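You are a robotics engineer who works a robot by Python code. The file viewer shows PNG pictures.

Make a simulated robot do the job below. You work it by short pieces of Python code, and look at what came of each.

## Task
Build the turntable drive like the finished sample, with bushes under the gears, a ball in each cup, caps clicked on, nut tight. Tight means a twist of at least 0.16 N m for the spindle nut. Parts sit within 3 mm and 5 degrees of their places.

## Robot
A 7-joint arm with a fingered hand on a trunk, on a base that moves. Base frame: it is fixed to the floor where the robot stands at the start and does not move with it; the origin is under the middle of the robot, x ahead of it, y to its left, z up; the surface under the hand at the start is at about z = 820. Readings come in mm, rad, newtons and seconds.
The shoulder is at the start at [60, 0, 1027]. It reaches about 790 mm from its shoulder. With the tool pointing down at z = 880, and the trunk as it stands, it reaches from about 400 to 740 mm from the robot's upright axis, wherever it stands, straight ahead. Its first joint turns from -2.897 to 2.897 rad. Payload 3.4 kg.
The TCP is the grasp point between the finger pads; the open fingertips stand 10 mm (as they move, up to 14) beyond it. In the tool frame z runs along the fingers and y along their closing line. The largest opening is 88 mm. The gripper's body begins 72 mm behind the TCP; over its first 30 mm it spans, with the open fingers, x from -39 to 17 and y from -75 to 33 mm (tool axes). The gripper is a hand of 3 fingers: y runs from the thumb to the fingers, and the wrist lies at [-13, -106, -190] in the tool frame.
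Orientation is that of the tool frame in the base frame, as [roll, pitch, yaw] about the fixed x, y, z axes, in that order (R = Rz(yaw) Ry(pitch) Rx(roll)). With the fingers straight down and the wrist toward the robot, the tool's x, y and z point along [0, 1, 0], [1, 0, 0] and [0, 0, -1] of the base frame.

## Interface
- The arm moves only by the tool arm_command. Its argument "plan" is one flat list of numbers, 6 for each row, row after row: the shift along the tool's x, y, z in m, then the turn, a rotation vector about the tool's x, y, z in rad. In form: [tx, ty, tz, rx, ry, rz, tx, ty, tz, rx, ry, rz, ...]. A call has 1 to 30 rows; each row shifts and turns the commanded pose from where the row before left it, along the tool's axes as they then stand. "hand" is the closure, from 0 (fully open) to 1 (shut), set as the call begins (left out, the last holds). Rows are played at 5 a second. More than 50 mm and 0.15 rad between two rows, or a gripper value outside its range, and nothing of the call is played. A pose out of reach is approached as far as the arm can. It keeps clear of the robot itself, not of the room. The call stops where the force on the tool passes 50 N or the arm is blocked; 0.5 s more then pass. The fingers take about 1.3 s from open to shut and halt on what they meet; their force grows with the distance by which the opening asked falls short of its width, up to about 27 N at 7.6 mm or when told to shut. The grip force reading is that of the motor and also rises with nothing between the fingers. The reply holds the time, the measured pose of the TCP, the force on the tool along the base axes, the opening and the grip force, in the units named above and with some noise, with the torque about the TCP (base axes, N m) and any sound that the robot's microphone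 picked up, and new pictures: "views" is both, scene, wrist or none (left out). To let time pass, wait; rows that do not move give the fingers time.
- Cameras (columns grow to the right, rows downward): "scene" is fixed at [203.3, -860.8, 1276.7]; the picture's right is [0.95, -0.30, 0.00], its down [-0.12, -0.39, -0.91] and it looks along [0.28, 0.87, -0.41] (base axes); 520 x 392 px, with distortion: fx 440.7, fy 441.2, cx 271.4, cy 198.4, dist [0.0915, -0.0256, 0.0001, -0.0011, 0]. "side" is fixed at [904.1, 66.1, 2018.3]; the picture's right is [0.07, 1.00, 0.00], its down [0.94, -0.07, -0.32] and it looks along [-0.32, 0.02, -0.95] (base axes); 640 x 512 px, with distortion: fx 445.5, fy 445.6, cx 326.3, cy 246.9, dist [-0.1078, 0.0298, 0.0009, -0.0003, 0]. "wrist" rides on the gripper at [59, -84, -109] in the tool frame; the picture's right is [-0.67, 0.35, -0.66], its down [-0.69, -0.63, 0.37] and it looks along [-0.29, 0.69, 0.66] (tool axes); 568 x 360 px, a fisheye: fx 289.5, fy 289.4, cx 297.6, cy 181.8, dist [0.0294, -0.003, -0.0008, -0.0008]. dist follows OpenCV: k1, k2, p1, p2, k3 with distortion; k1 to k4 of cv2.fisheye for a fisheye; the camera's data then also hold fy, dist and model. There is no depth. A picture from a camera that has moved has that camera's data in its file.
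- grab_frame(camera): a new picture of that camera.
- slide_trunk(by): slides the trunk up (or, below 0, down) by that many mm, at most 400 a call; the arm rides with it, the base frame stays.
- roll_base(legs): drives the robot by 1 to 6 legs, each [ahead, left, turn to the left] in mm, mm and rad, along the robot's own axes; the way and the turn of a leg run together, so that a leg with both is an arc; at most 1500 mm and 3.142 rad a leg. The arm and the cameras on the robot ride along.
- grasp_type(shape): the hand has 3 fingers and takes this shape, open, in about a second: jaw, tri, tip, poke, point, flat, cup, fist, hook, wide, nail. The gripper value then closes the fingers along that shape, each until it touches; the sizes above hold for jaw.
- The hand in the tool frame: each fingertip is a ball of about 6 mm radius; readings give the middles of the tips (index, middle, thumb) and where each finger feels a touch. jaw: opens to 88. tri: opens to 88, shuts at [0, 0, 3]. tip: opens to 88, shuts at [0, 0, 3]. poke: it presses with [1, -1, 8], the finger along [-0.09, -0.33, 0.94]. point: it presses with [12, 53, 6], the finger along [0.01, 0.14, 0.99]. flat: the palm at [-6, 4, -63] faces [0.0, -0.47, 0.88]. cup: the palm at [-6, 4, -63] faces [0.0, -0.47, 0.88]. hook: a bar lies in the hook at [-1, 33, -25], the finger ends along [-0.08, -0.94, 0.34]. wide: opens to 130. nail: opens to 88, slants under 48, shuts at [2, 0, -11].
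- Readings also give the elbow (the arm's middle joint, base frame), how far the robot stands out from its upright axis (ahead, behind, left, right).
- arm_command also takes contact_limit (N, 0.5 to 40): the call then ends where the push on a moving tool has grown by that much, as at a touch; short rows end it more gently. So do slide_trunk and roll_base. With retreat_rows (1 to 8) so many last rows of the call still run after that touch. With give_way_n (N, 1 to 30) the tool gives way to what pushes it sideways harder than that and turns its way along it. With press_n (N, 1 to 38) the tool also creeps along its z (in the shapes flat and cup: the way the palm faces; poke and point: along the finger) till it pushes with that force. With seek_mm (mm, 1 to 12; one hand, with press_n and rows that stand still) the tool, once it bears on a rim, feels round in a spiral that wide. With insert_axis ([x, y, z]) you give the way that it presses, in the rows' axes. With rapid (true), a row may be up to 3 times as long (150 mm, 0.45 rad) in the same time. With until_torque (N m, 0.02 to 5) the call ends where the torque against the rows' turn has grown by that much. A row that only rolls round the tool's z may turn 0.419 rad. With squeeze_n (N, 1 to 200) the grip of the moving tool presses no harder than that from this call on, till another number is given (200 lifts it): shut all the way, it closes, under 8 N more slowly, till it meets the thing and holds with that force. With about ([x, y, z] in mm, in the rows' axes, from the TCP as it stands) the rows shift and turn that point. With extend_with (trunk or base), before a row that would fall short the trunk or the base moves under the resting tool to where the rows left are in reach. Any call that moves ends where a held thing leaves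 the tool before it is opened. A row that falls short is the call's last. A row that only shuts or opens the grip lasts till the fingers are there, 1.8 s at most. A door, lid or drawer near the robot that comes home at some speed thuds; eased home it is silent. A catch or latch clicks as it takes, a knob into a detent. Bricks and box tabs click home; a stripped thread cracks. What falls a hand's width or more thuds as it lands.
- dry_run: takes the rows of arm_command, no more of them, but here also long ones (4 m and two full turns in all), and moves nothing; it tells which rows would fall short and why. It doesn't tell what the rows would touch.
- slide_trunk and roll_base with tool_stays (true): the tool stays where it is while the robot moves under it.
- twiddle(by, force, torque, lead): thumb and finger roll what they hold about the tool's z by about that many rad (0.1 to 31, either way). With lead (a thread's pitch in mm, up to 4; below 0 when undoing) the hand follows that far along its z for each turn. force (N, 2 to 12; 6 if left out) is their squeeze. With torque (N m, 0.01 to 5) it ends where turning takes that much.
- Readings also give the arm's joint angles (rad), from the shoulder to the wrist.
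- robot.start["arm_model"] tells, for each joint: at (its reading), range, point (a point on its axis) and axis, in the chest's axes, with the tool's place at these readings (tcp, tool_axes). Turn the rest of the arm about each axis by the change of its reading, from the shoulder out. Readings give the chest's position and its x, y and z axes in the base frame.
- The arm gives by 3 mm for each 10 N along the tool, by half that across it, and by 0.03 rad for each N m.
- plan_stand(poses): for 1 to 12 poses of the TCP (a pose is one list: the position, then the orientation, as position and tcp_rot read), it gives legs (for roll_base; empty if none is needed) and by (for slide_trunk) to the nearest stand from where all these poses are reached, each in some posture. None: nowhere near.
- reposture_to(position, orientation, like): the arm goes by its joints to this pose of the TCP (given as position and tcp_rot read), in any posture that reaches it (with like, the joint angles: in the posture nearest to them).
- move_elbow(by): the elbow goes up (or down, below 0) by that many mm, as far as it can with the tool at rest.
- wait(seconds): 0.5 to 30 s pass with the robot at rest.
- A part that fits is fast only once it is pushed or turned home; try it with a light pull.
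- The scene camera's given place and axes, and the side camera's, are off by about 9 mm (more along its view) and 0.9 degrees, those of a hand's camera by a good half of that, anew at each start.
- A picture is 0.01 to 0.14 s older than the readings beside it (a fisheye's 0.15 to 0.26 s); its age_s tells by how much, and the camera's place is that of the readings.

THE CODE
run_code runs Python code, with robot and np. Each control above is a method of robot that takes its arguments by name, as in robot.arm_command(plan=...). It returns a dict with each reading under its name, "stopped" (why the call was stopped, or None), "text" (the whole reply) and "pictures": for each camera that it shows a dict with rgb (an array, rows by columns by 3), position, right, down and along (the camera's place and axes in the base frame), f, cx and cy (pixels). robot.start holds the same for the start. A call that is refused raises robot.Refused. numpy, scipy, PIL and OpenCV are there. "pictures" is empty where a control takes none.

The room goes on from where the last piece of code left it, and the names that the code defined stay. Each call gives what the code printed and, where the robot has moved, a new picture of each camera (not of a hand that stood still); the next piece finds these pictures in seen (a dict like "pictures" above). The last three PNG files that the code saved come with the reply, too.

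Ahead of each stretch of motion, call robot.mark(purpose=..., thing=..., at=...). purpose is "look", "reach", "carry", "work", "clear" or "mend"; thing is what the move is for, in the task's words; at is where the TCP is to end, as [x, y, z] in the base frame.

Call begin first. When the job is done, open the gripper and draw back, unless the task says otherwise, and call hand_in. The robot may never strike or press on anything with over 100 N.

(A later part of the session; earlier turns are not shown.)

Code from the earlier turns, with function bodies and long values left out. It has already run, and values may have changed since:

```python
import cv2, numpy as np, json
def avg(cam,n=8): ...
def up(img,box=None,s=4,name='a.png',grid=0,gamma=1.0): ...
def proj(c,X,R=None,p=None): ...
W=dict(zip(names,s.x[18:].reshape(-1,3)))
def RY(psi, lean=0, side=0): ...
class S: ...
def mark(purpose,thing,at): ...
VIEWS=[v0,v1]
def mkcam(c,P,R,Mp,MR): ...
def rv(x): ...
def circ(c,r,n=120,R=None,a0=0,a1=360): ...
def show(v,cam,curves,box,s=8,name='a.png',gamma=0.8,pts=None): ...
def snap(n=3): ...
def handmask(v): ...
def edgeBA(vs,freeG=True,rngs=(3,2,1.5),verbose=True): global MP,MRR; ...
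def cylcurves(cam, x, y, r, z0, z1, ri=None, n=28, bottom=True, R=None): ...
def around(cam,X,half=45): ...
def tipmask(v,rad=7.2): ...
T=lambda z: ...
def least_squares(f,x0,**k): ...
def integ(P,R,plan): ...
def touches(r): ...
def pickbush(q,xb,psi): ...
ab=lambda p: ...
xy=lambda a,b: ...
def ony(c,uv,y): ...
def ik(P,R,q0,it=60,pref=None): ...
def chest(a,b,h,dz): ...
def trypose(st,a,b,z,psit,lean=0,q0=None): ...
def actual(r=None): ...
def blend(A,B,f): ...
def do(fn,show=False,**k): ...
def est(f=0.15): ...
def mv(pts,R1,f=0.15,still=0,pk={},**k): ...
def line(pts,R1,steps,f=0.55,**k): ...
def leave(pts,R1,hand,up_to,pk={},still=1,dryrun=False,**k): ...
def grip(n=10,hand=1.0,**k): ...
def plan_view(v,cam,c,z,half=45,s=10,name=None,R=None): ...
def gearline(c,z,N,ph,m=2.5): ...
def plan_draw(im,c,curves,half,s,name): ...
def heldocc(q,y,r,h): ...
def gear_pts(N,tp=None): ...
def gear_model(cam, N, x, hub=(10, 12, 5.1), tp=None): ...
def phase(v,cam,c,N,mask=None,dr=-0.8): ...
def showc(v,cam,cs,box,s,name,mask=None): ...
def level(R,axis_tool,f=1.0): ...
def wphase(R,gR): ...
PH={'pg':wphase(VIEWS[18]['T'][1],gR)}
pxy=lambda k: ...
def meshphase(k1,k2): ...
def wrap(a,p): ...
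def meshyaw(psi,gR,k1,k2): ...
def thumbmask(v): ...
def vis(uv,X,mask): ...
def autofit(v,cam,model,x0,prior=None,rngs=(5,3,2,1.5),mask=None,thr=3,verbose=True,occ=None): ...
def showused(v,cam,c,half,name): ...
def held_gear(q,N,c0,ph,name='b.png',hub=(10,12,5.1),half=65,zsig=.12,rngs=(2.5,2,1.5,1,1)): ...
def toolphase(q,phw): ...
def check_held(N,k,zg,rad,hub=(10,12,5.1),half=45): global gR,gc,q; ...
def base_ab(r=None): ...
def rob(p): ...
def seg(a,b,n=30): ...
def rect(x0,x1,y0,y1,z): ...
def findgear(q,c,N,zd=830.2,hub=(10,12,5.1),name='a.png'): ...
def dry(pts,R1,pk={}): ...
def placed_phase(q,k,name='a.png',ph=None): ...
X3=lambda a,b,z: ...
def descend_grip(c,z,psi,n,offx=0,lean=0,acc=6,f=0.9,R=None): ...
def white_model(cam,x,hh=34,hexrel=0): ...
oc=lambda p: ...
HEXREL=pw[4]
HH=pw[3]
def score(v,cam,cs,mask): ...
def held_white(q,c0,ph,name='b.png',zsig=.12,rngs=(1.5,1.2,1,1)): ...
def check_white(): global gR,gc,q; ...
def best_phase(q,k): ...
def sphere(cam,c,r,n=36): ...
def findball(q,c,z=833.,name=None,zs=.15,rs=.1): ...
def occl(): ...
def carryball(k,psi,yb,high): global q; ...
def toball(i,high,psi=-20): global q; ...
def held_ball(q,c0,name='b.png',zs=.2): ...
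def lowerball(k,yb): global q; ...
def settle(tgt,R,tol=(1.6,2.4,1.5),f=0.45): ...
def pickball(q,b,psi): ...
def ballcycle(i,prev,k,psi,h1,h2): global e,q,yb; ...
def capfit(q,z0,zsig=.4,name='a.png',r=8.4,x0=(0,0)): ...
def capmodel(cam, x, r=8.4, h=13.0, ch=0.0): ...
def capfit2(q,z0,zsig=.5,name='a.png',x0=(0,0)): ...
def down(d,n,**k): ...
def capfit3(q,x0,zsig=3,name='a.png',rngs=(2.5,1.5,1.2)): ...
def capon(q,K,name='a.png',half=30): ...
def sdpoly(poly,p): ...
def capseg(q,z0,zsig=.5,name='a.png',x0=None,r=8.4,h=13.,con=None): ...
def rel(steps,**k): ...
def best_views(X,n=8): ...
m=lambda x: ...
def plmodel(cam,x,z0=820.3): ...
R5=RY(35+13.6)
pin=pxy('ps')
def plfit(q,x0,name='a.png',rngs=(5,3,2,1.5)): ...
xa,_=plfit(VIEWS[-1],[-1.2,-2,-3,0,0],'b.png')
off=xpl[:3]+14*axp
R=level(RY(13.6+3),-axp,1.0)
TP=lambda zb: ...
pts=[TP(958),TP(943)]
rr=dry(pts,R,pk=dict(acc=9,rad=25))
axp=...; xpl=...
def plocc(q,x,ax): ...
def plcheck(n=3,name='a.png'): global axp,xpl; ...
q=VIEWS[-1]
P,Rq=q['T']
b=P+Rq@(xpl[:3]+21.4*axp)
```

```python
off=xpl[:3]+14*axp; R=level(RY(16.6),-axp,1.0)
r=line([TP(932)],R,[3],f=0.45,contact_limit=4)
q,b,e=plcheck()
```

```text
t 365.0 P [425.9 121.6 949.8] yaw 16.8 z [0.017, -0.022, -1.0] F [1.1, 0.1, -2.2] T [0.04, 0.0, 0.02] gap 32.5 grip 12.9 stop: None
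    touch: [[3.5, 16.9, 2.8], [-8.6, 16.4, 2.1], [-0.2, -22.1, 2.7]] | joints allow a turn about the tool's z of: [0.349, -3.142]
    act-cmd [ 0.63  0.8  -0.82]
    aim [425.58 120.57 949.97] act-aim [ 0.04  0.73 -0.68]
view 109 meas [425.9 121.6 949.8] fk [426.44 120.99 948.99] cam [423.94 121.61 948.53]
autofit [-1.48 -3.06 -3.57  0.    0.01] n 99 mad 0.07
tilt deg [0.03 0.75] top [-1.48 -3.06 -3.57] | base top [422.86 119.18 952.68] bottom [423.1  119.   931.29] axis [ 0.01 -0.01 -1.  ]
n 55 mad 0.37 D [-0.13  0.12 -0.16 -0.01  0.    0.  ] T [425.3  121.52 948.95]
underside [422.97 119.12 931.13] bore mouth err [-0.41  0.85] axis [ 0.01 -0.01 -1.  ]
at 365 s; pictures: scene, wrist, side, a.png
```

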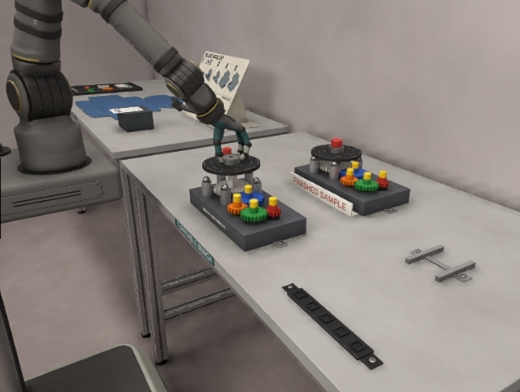

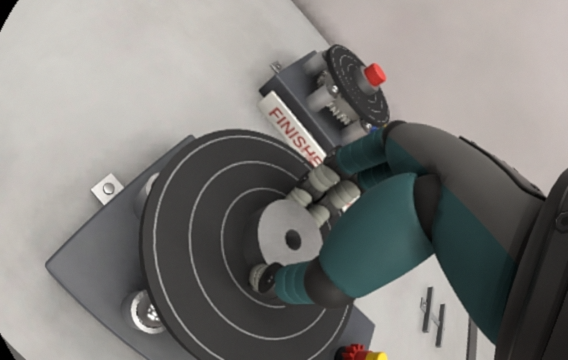

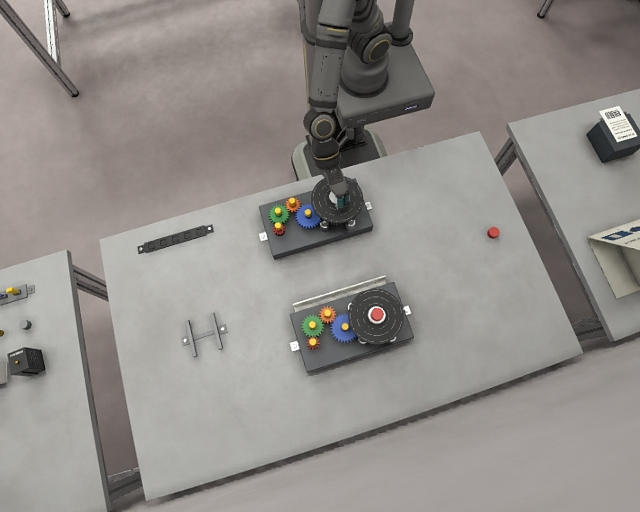

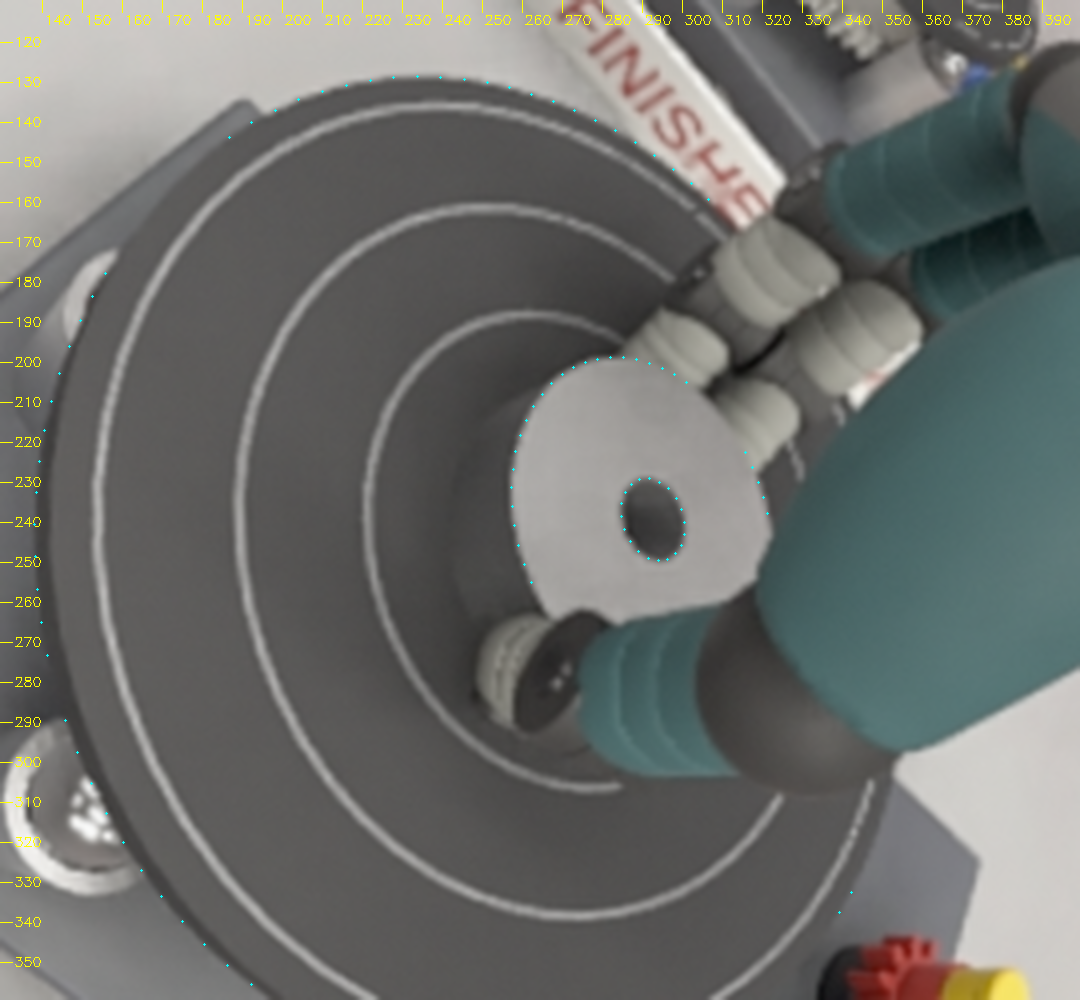

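```python
r=rel([[.3,-.7,-2]]+[[0,0,-3]]*8,contact_limit=4)
q,b,e=plcheck()
```

```text
t 367.6 P [425.1 121.4 926. ] yaw 16.8 z [0.015, -0.023, -1.0] F [1.3, 0.1, -1.8] T [0.02, 0.03, -0.02] gap 32.3 grip 13.1 stop: stopped in row 9: the force on the tool changed by as much as was asked; the commanded pose now lies on the row's line, as far along as the tool got
    touch: [[4.3, 17.0, 3.0], [-8.6, 17.0, 4.0], [0.0, -22.3, 3.1]] | joints allow a turn about the tool's z of: [6.283, -3.142] | stopped in row 9: the force on the tool changed by as much as was asked; the commanded pose now lies on the row's line, as far along as the tool got
    cmd reset; act-cmd [-0.22  0.44  1.93]
view 110 meas [425.1 121.4 926. ] fk [426.14 119.06 926.29] cam [424.56 120.27 925.91]
autofit [-2.16 -2.98 -3.53  0.01  0.03] n 96 mad 0.13
tilt deg [0.32 1.46] top [-2.16 -2.98 -3.53] | base top [422.99 117.4  929.63] bottom [423.01 117.41 908.23] axis [ 0.  0. -1.]
n 57 mad 0.25 D [-0.23  0.49  0.19  0.    0.01  0.  ] T [425.04 120.74 926.26]
underside [422.78 117.91 908.42] bore mouth err [-0.53 -0.43] axis [ 0.  0. -1.]
at 368 s; pictures: scene, wrist, side, a.png
```

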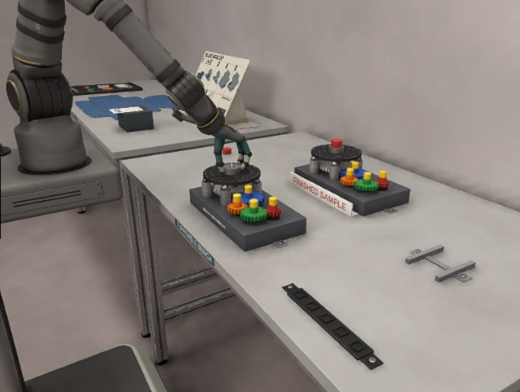

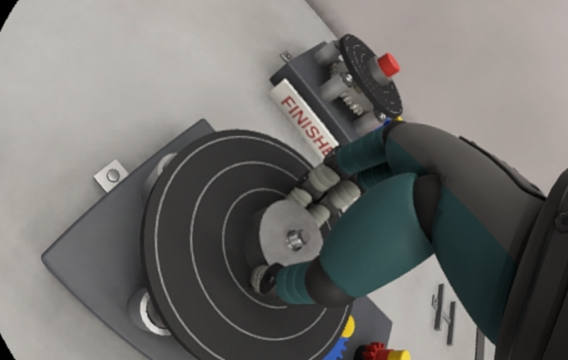

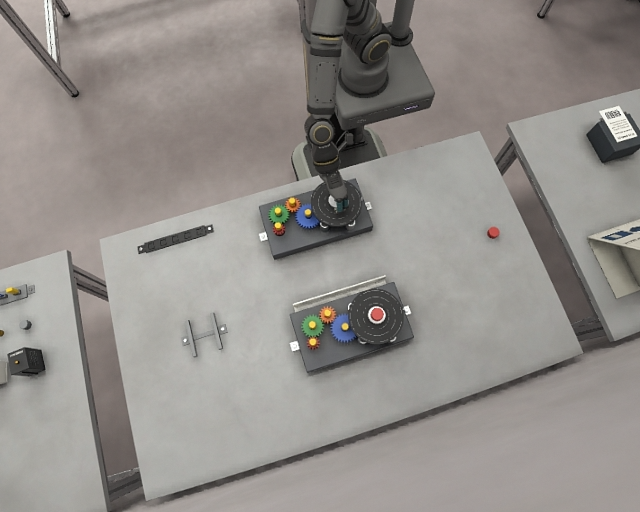

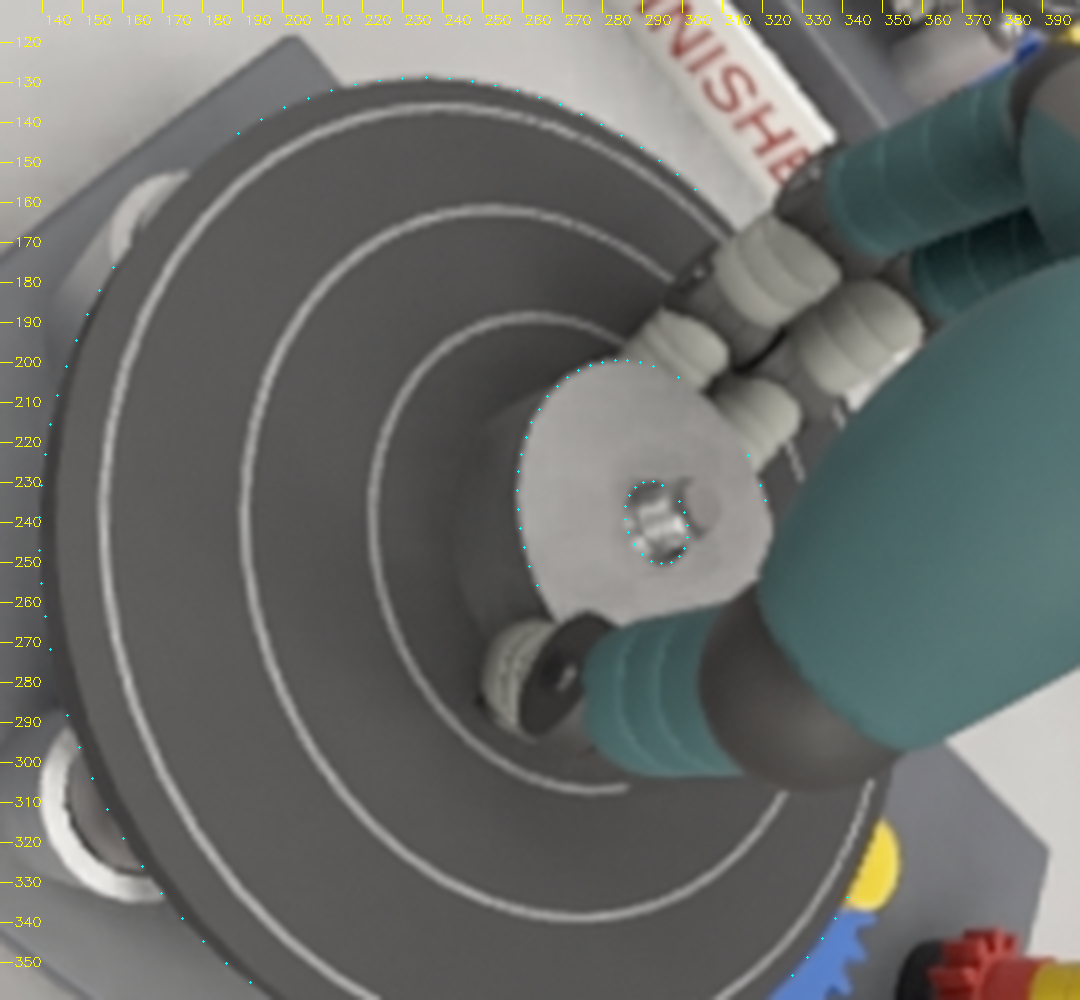

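```python
def splat(cam,x):
    cp=np.array(cam['position']); a0=np.degrees(np.arctan2(cp[1]-x[1],cp[0]-x[0]))
    return [circ([x[0],x[1],x[2]+7.3],69,50,a0=a0+75,a1=a0+285),circ([x[0],x[1],x[2]],69,30,a0=a0-60,a1=a0+60),circ([x[0],x[1],x[2]+21.4],21.1,16,a0=a0-70,a1=a0+70)]+cylcurves(cam,x[0],x[1],x[5],x[3],x[4],n=30)
sxy=W['kn'][:2]
res_=[]
for i in (24,50,51,108,109,110):
    v=VIEWS[i]; cam=v['cam']
    xs=autofit(v,cam,lambda x:splat(cam,x),[sxy[0],sxy[1],907,930,948,15],rngs=(3,2,1.5,1.2),mask=tipmask(v),prior=lambda x:[(x[0]-sxy[0])/1,(x[1]-sxy[1])/1])
    res_.append(xs)
    if i in (24,110): show(v,cam,splat(cam,xs),around(cam,np.r_[sxy,915],70 if i==24 else 45),7 if i==24 else 11,'s%d.png'%i,0.6)
s=avg('scene',8); up(s['f32'],(190,130,380,215),7,'c.png',10,0.7)
```

```text
autofit [733.95 194.34 909.5  931.92 948.49  15.15] n 137 mad 0.15
autofit [733.14 194.8  908.47 930.71 947.32  15.17] n 83 mad 0.17
autofit [733.14 194.7  908.73 931.01 947.77  15.2 ] n 70 mad 0.17
autofit [733.82 192.83 908.29 930.5  947.33  14.79] n 135 mad 0.16
autofit [734.08 193.6  907.47 929.88 946.51  14.87] n 133 mad 0.16
autofit [734.39 193.85 908.83 931.12 948.    14.82] n 138 mad 0.17
at 368 s; pictures: s24.png, s110.png, c.png
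```

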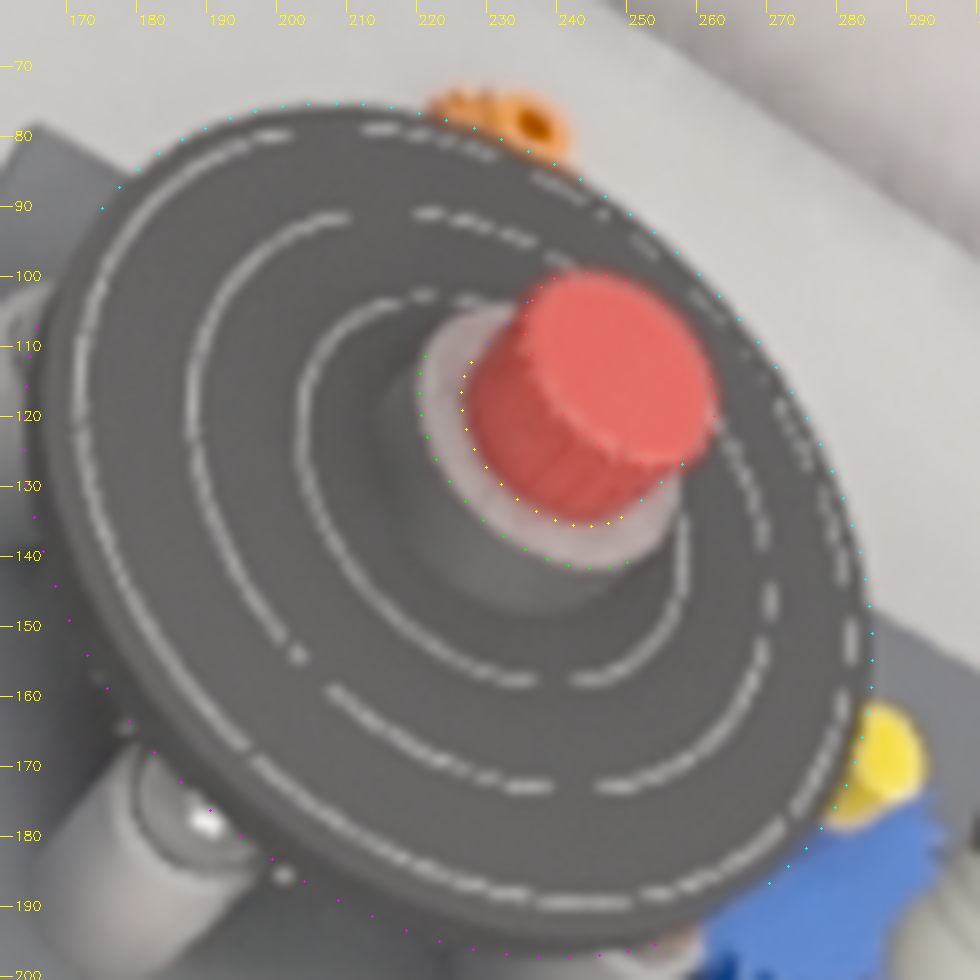

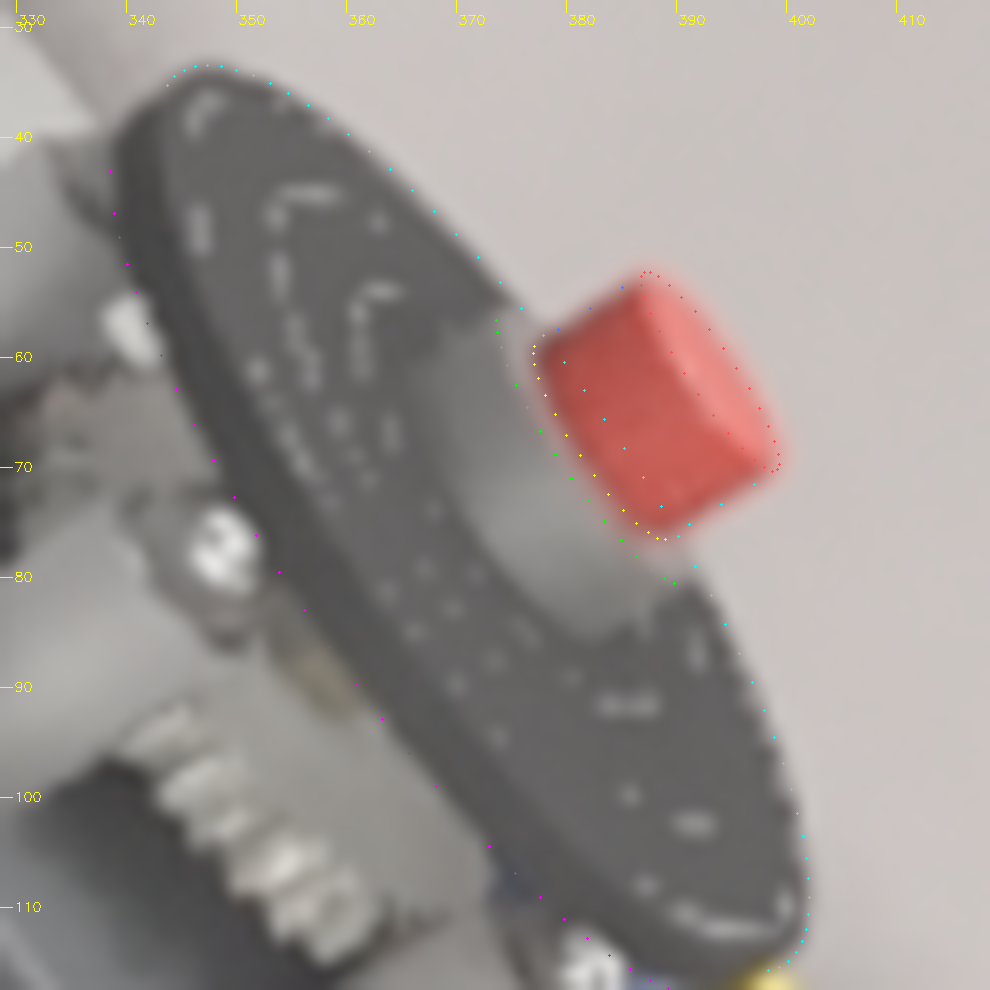

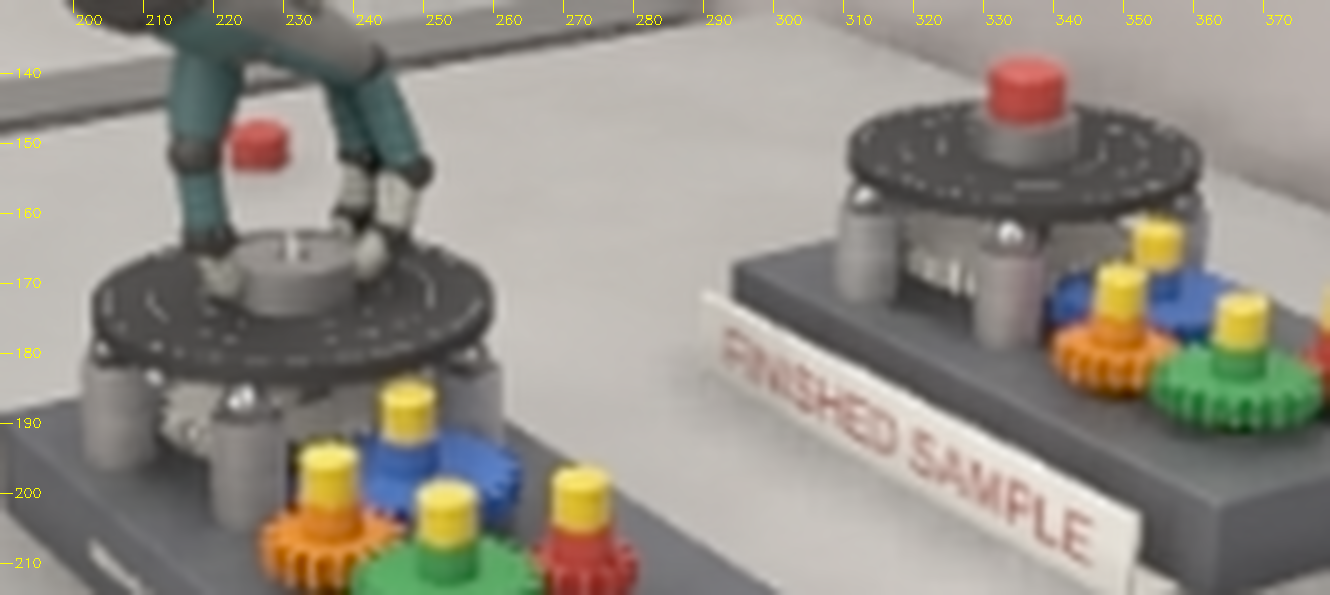

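```python
print(HH)
v=VIEWS[67]; v['extra']=[o for o in occl() if o[4]!=908]; edgeBA([v],freeG=False); cam=v['cam']
for k in ('c2','c3','c4','c5'):
    p=pxy(k)
    xb=autofit(v,cam,lambda x:[sphere(cam,[p[0],p[1],x[0]],x[1])],[899,8],rngs=(3,2,1.5),prior=lambda x:[(x[1]-8)/.5]); print(k,'top',xb.sum())
def hexm(x):
    a=np.radians(x[1]+30+60*np.arange(7)); r_=x[2]/np.cos(np.pi/6); V=np.stack([pin[0]+r_*np.cos(a),pin[1]+r_*np.sin(a),np.full(7,x[0])],1)
    return [V[i]+np.linspace(.12,.88,8)[:,None]*(V[i+1]-V[i]) for i in range(6)]
best=None
xh=autofit(v,cam,hexm,[913.7,PH['ps']+HEXREL,12],rngs=(4,3,2,1.5),thr=1.5,prior=lambda x:[(x[2]-12)/.3])
show(v,cam,hexm(xh)+[sphere(cam,[*pxy(k),xb[0]],xb[1]) for k in ('c2','c3','c4','c5')],(30,30,290,320),4,'a.png',1.0)
```

```text
34.23809850880651
n 161 mad 0.26 D [ 0.95  0.54  0.2   0.01 -0.02  0.09] T [394.21  65.28 906.4 ]
autofit [897.19   8.61] n 26 mad 0.55
c2 top 905.7989720264604
autofit [900.93   8.35] n 30 mad 0.41
c3 top 909.2780045233499
autofit [898.49   8.71] n 33 mad 0.40
c4 top 907.1969320052631
autofit [898.48   8.67] n 36 mad 0.51
c5 top 907.155134740669
autofit [913.56  45.36  12.12] n 45 mad 0.34
at 368 s; pictures: a.png
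```

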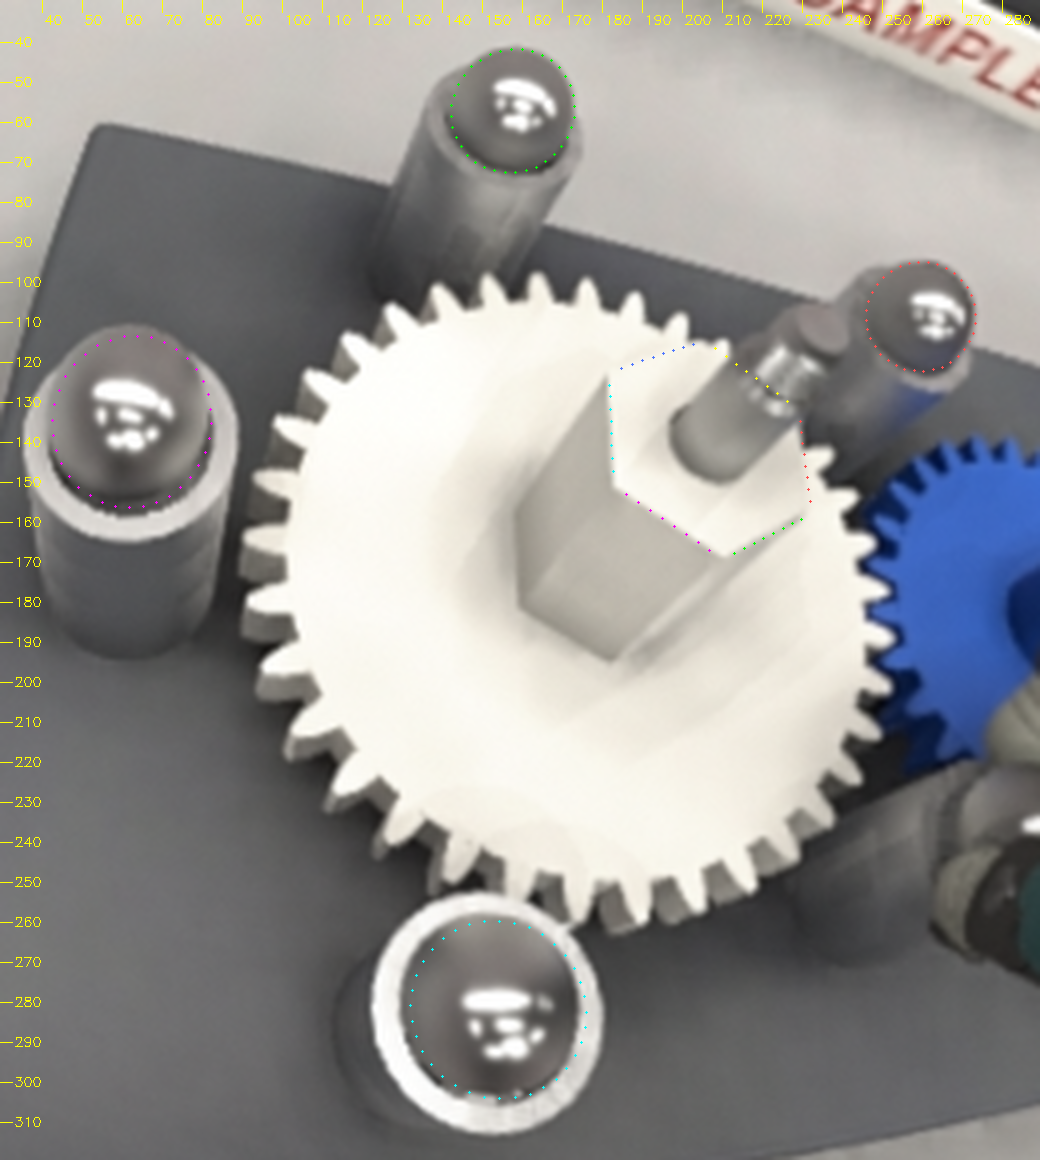

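```python
P=actual()[0]; N=W['N']; RN=RY(50+13.6)
ptsN=[[P[0],P[1],975],[470,380,965],[N[0],N[1],905],[N[0],N[1],872]]
rr=dry(ptsN,RN,pk=dict(acc=12,rot=(.1,.9)))
if 'every row' in rr['text']:
    mark('clear','platter',P+[0,0,25])
    r=rel([[0,0,-.6],[0,0,0],[0,0,0]],hand=0.4)
    mark('reach','spindle nut',[N[0],N[1],832])
    r=mv(ptsN,RN,f=0.5,pk=dict(acc=12,rot=(.1,.9)))
    q=snap(3); cam=q['cam']
    xn=autofit(q,cam,lambda x:cylcurves(cam,x[0],x[1],x[2],820.3,820.3+x[3],n=48),[N[0],N[1],15,17],rngs=(5,3,2,1.5),mask=handmask(q))
    show(q,cam,[S.used],around(cam,np.r_[xn[:2],830],45),10,'a.png')
```

```text
16 every row is in reach
t 369.1 P [425.7 119.9 926.9] yaw 16.8 z [0.017, -0.022, -1.0] F [0.0, 0.0, 0.4] T [0.01, -0.01, -0.01] gap 53.1 grip 0.2 stop: None
    mean force: [0.06, 0.02, 0.11] | joints allow a turn about the tool's z of: [6.283, -3.142]
    act-cmd [ 0.3  -0.95  0.73]
t 372.9 P [509.4 562.1 870.2] yaw 63.4 z [-0.002, -0.001, -1.0] F [0.6, 0.7, -0.2] T [-0.01, -0.01, 0.01] gap 53.1 grip 0.0 stop: None
    joints allow a turn about the tool's z of: [1.92, -0.698]
    act-cmd [ 2.1  -0.96 -1.82]
    n 16 aim [507.85 561.98 872.  ] act-aim [ 2.07 -0.5  -2.11] q [0.019, 0.986, 0.424, 1.293, 0.159, 0.407, -0.86]
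view 111 meas [509.4 562.1 870.2] fk [511.55 560.87 869.77] cam [508.12 562.25 870.68]
autofit [507.33 563.13  14.97  16.29] n 77 mad 0.15
at 373 s; pictures: scene, wrist, side, a.png
```

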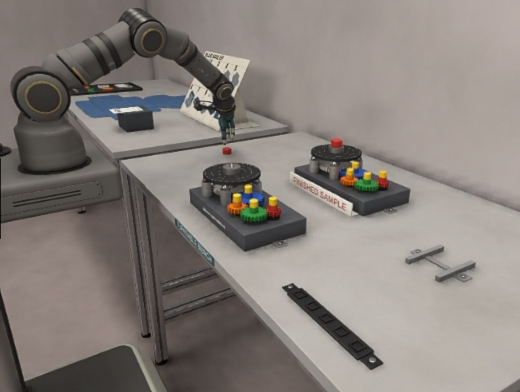

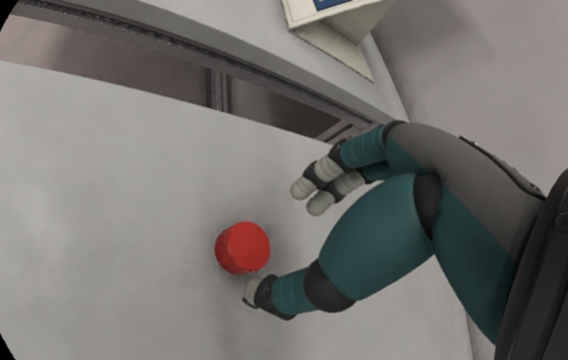

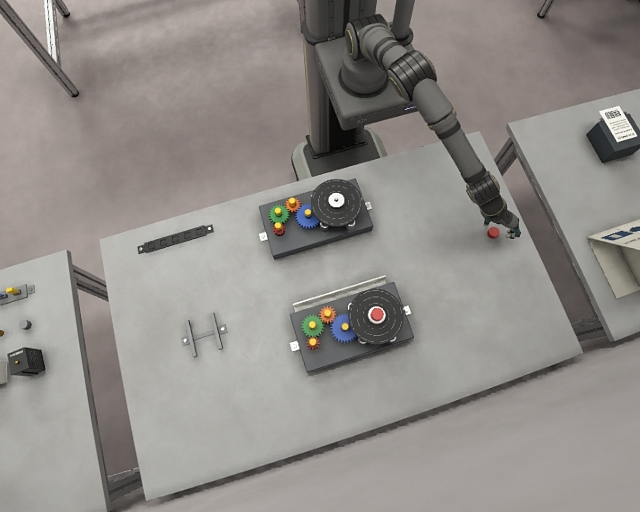

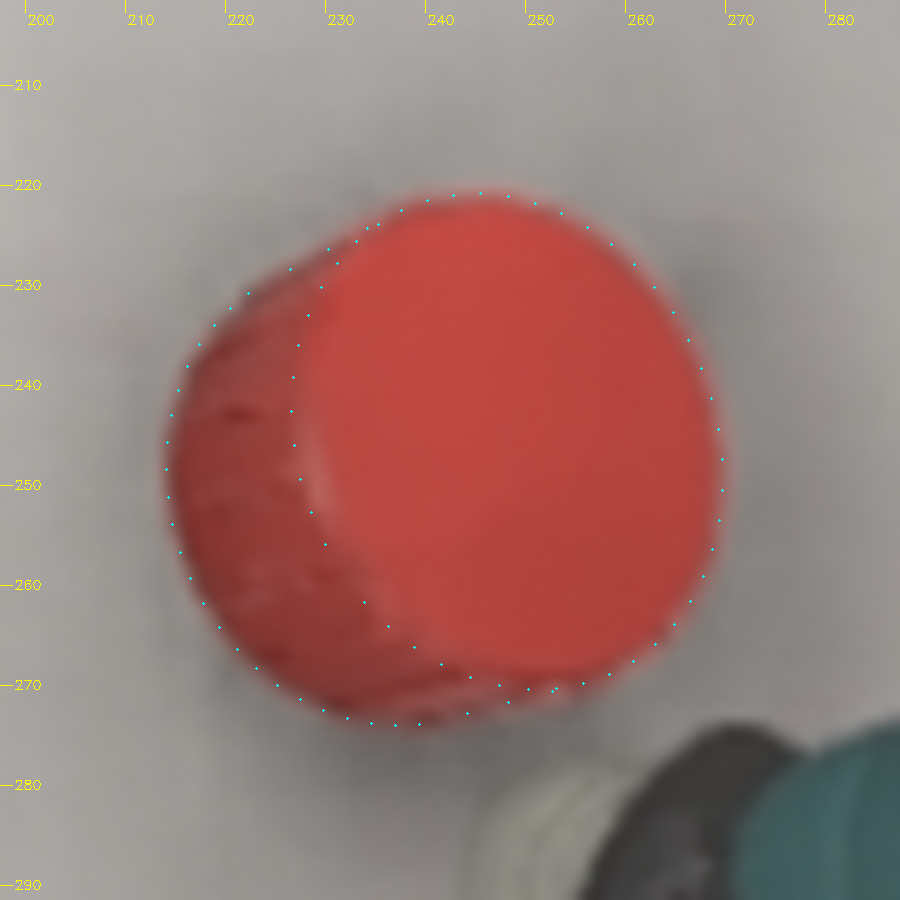

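```python
r=do('grasp_type',shape='tip'); print(r['fingertips'],r['finger_gap'])
tgt=np.r_[xn[:2],834.0]
r=mv([tgt],RN,f=0.55,pk=dict(acc=6),hand=0.42); print(r['fingertips'])
q=snap(3); cam=q['cam']; P,Rq=q['T']
xn2=autofit(q,cam,lambda x:cylcurves(cam,x[0],x[1],15,820.3,836.8,n=48),xn[:2],rngs=(5,3,2,1.5),mask=thumbmask(q))
print(P,Rq.T@(np.r_[xn2,833]-P)); show(q,cam,[S.used],around(cam,np.r_[xn[:2],830],60),8,'a.png')
```

```text
t 373.8 P [509.5 562.2 870.1] yaw 63.4 z [-0.002, -0.001, -1.0] F [0.6, -0.3, 0.1] T [-0.01, 0.0, -0.01] gap 83.4 grip 0.0 stop: None
[[1.0, 50.1, 2.2], [-8.4, -3.6, -36.7], [-0.7, -50.6, 1.1]] 83.4
t 375.5 P [507.2 563.6 835.1] yaw 63.4 z [-0.002, -0.001, -1.0] F [0.8, -0.3, -0.5] T [0.0, 0.02, 0.01] gap 52.3 grip 0.1 stop: None
    joints allow a turn about the tool's z of: [1.92, -0.698]
    act-cmd [-0.6   0.81  0.82]
    n 5 aim [507.33 563.13 834.  ] act-aim [-0.6   0.81  0.82] q [0.017, 1.07, 0.433, 1.278, 0.152, 0.346, -0.89]
[[-0.3, 30.7, 4.6], [-7.0, -2.6, -39.0], [-0.1, -32.0, 2.7]]
view 112 meas [507.2 563.6 835.1] fk [507.37 564.29 834.74] cam [506.33 562.57 834.95]
autofit [507.39 563.29] n 77 mad 0.18
[506.97 563.49 834.93] [-0.47  0.02  1.93]
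at 375 s; pictures: scene, wrist, side, a.png
```

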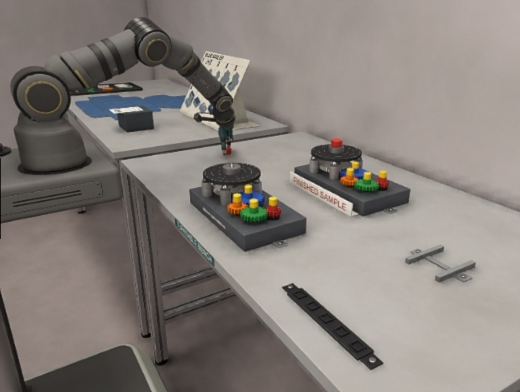

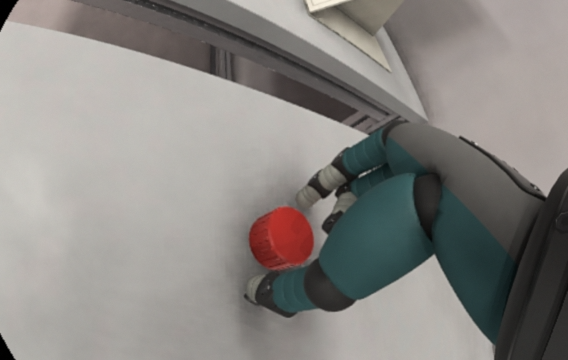

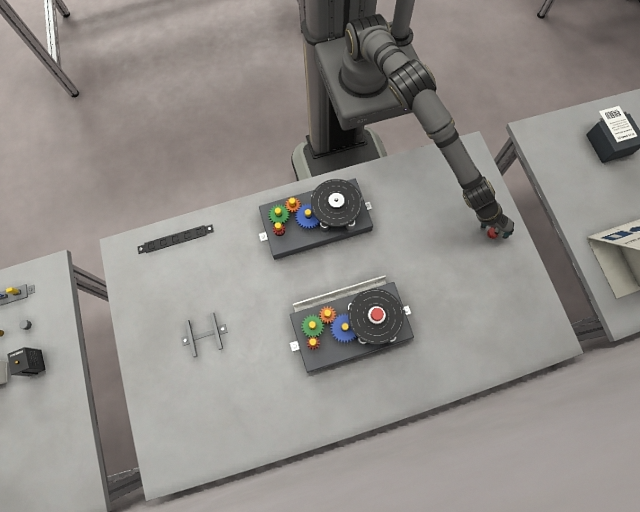

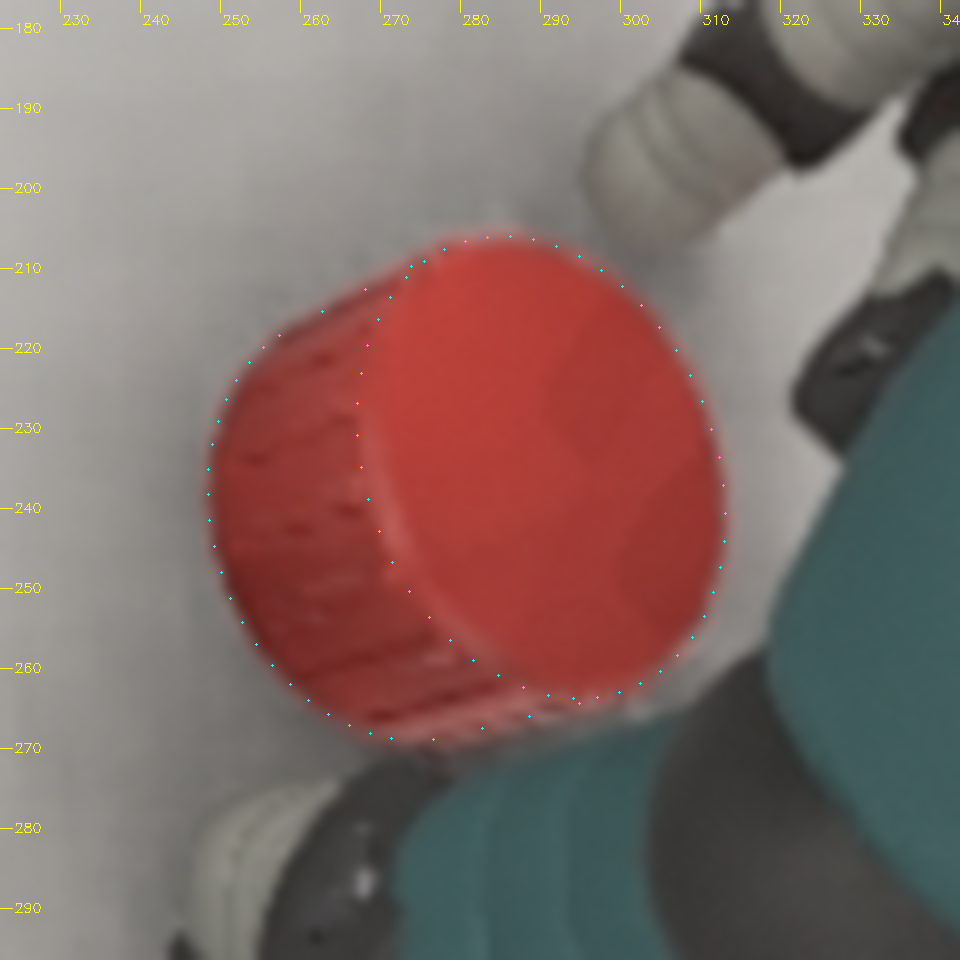

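```python
r=do('arm_command',plan=[-0.0003,0,0.001,0,0,0]+[0.]*6*5,hand=1.0,squeeze_n=8)
if r['grip_force']<5: r=grip(8)
print(r['fingertips'],r['touch'])
def nutfit(q,x0,zsig=.5,name='a.png',rngs=(3,2,1.5,1.2),h=16.5):
    cam=mkcam(q,np.zeros(3),np.eye(3),MP,MRR); z0=x0[2]
    t=q['tips']; uv=proj(cam,t[2])[0]; mk=thumbmask(q)
    uv=proj(cam,t[0])[0]; cv2.line(mk,tuple(int(k) for k in uv+[4,-8]),tuple(int(k) for k in uv+[30,-30]),1,18)
    def m(x):
        Rt=rv([x[3],x[4],0]); c=np.array(x[:3]); cp=Rt.T@(np.array(cam['position'])-c); r=15.
        a0=np.degrees(np.arctan2(cp[1],cp[0])); da=np.degrees(np.arccos(r/np.linalg.norm(cp[:2])))
        cs=[circ([0,0,0.15],r-.1,36,a0=a0+da,a1=a0+360-da),circ([0,0,h],r,30,a0=a0-da+6,a1=a0+da-6),circ([0,0,0.15],r-.3,24,a0=a0-da+10,a1=a0+da-10)]
        for sg in (-1,1):
            a=np.radians(a0+sg*da); cs.append(np.array([[r*np.cos(a),r*np.sin(a),h*f] for f in np.linspace(.15,.85,6)]))
        return [k@Rt.T+c for k in cs]
    x=autofit(q,cam,m,x0,prior=lambda x:[(x[2]-z0)/zsig,x[3]/.3,x[4]/.3],rngs=rngs,mask=mk,thr=2)
    show(q,cam,[S.used],around(cam,[x[0],x[1],x[2]+8],45),9,name,0.7)
    ax=rv([x[3],x[4],0])[:,2]; P,Rq=q['T']; print('tilt deg',np.degrees(x[3:]),'top',x[:3],'| base top',P+Rq@x[:3],'bottom',P+Rq@(x[:3]+h*ax),'axis',Rq@ax)
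    return x,ax
q=snap(3); P,Rq=q['T']; xN,axN=nutfit(q,[0,0,P[2]-836.8,0,0])
st=chest(29.4,209,13.8,70)
for ps in (80,60,40,20,0):
    qq,e,el,d=trypose(st,439,15.5,945,ps); print('  ',ps,'err %.1f'%e,'d %.0f'%d,qq)
```

```text
t 377.3 P [508.5 563.4 834.6] yaw 63.4 z [-0.002, -0.001, -1.0] F [0.1, 0.2, 0.0] T [0.01, 0.0, 0.0] gap 25.0 grip 8.1 stop: None
    mean force: [-0.08, 0.03, 0.24] | touch: [[-0.9, 13.5, 4.6], -, [-0.4, -16.2, 2.9]] | joints allow a turn about the tool's z of: [1.92, -0.698]
    act-cmd [-0.39  0.62  1.24]
[[1.0, 15.4, 3.2], [-7.4, -3.1, -42.8], [-0.6, -19.6, 1.8]] [[-0.9, 13.5, 4.6], None, [-0.4, -16.2, 2.9]]
view 113 meas [508.5 563.4 834.6] fk [506.84 564.09 834.32] cam [506.3  562.12 833.7 ]
autofit [-0.04 -2.16 -3.17 -0.01 -0.01] n 59 mad 0.16
tilt deg [-0.35 -0.6 ] top [-0.04 -2.16 -3.17] | base top [506.29 561.25 837.38] bottom [506.45 561.26 820.88] axis [ 0.01  0.   -1.  ]
   80 err 0.0 d 458 [ 0.73  0.64  0.01  1.55  0.55  1.36 -2.34]
   60 err 0.0 d 426 [ 0.77  0.53  0.01  1.73  0.69  1.16 -2.18]
   40 err 0.0 d 390 [ 0.79  0.41  0.01  1.91  0.83  0.94 -2.02]
   20 err 0.0 d 353 [ 0.77  0.3   0.01  2.07  0.98  0.7  -1.86]
   0 err 0.0 d 322 [ 0.72  0.21  0.01  2.21  1.12  0.44 -1.68]
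at 377 s; pictures: scene, wrist, side, a.png
```

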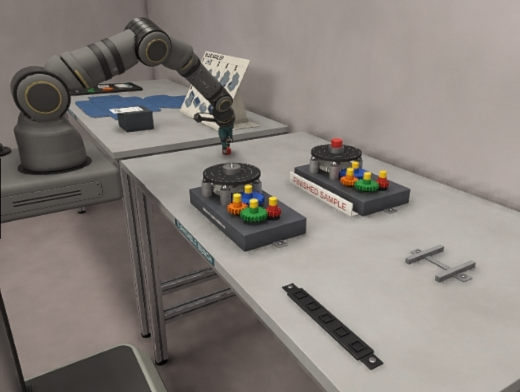

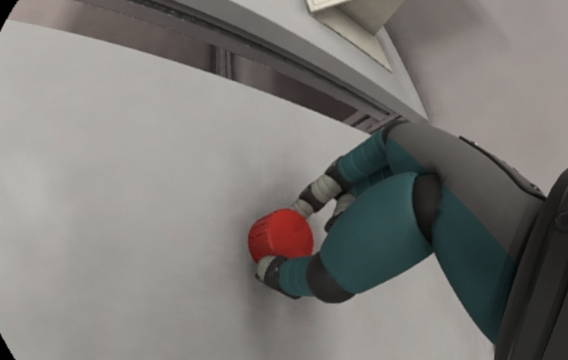

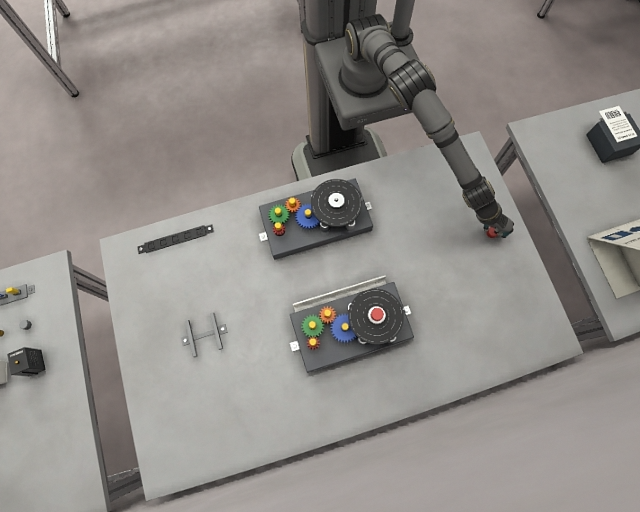

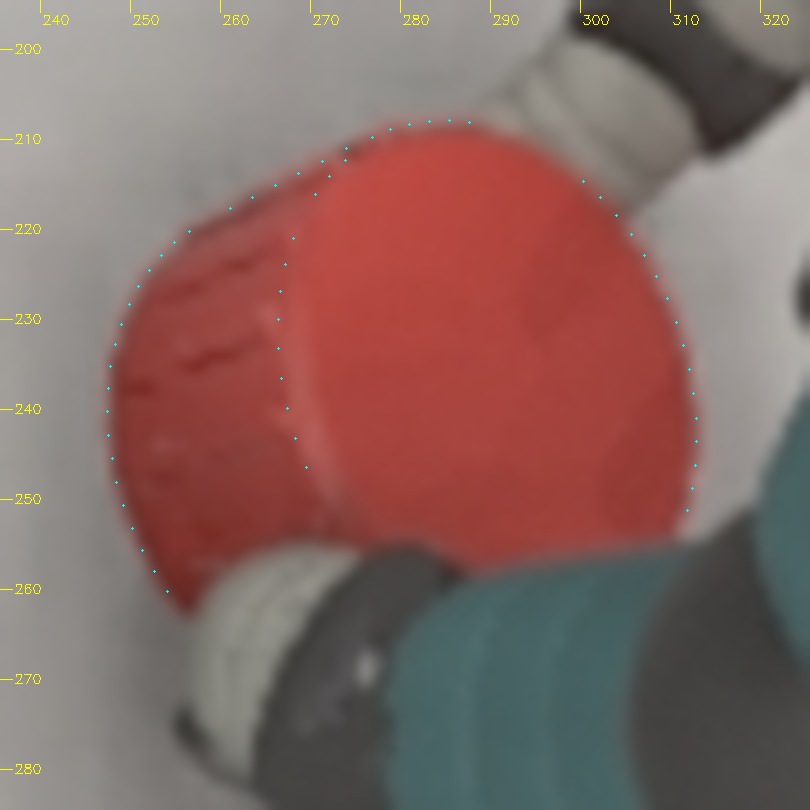

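```python
R=RY(40+13.6); off=np.array([0,-1.8,13.4]); P=actual()[0]
pts=[[P[0],P[1],930],[470,330,975],T(962),T(942.5)]
rr=dry(pts,R,pk=dict(acc=10,rad=40))
if 'every row' in rr['text']:
    mark('carry','spindle nut onto the spindle',T(934))
    r=mv(pts,R,f=0.4,pk=dict(acc=10,rad=40)); print(r['fingertips'])
    def nutcheck(n=3,zsig=.4):
        global xN,axN
        q=snap(n); P,Rq=q['T']
        q['extra']=occl()+[(pin[0],pin[1],71,907,916.5),(pin[0],pin[1],23,915,930.5)]+heldocc(q,xN,15,17); edgeBA([q],freeG=False)
        xN,axN=nutfit(q,xN,zsig=zsig); P,Rq=q['T']; b=P+Rq@(xN[:3]+16.5*axN)
        cam=q['cam']; mk=tipmask(q); uv=proj(cam,b+[0,0,8])[0]; cv2.circle(mk,(int(uv[0]),int(uv[1])),36,1,-1)
        xx=autofit(q,cam,lambda x:[circ([x[0],x[1],x[2]+7.3],69,90,a1=356),circ([x[0],x[1],x[2]+21.4],21.1,40,a1=351)],[pin[0],pin[1],908.4],rngs=(3,2,1.5),mask=mk,prior=lambda x:[(x[2]-908.4)/.5])
        print('nut bottom',b,'err',b[:2]-pin,'vs platter',b[:2]-xx[:2]); return q,b
    q,b=nutcheck()
```

```text
17 every row is in reach
t 381.5 P [426.3 118.6 960.2] yaw 53.9 z [0.001, -0.0, -1.0] F [-0.1, -0.5, 0.5] T [0.0, -0.01, 0.03] gap 24.3 grip 7.9 stop: None
    touch: [[0.3, 13.0, 4.5], -, [0.2, -16.3, 2.8]] | joints allow a turn about the tool's z of: [1.047, -2.443]
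    act-cmd [ 1.18 -1.48  5.39]
    n 17 aim [424.37 119.78 955.9 ] act-aim [ 1.56 -1.55  4.95] q [1.347, 0.483, 0.667, 1.874, 0.473, 0.845, -1.763]
[[-0.2, 16.2, 2.7], [-7.6, -1.5, -49.3], [-0.6, -19.6, 1.8]]
view 114 meas [426.3 118.6 960.2] fk [426.67 117.84 961.7 ] cam [424.3  117.81 960.23]
n 39 mad 0.32 D [ 0.18 -0.44 -0.29 -0.01 -0.02  0.01] T [425.94 117.65 960.42]
autofit [-0.32 -2.48 -3.71  0.   -0.02] n 59 mad 0.15
tilt deg [ 0.18 -1.  ] top [-0.32 -2.48 -3.71] | base top [424.72 115.46 964.13] bottom [424.98 115.22 947.63] axis [ 0.02 -0.01 -1.  ]
autofit [422.86 118.09 908.4 ] n 81 mad 0.08
nut bottom [424.98 115.22 947.63] err [ 1.68 -3.11] vs platter [ 2.11 -2.87]
at 382 s; pictures: scene, wrist, side, a.png
```

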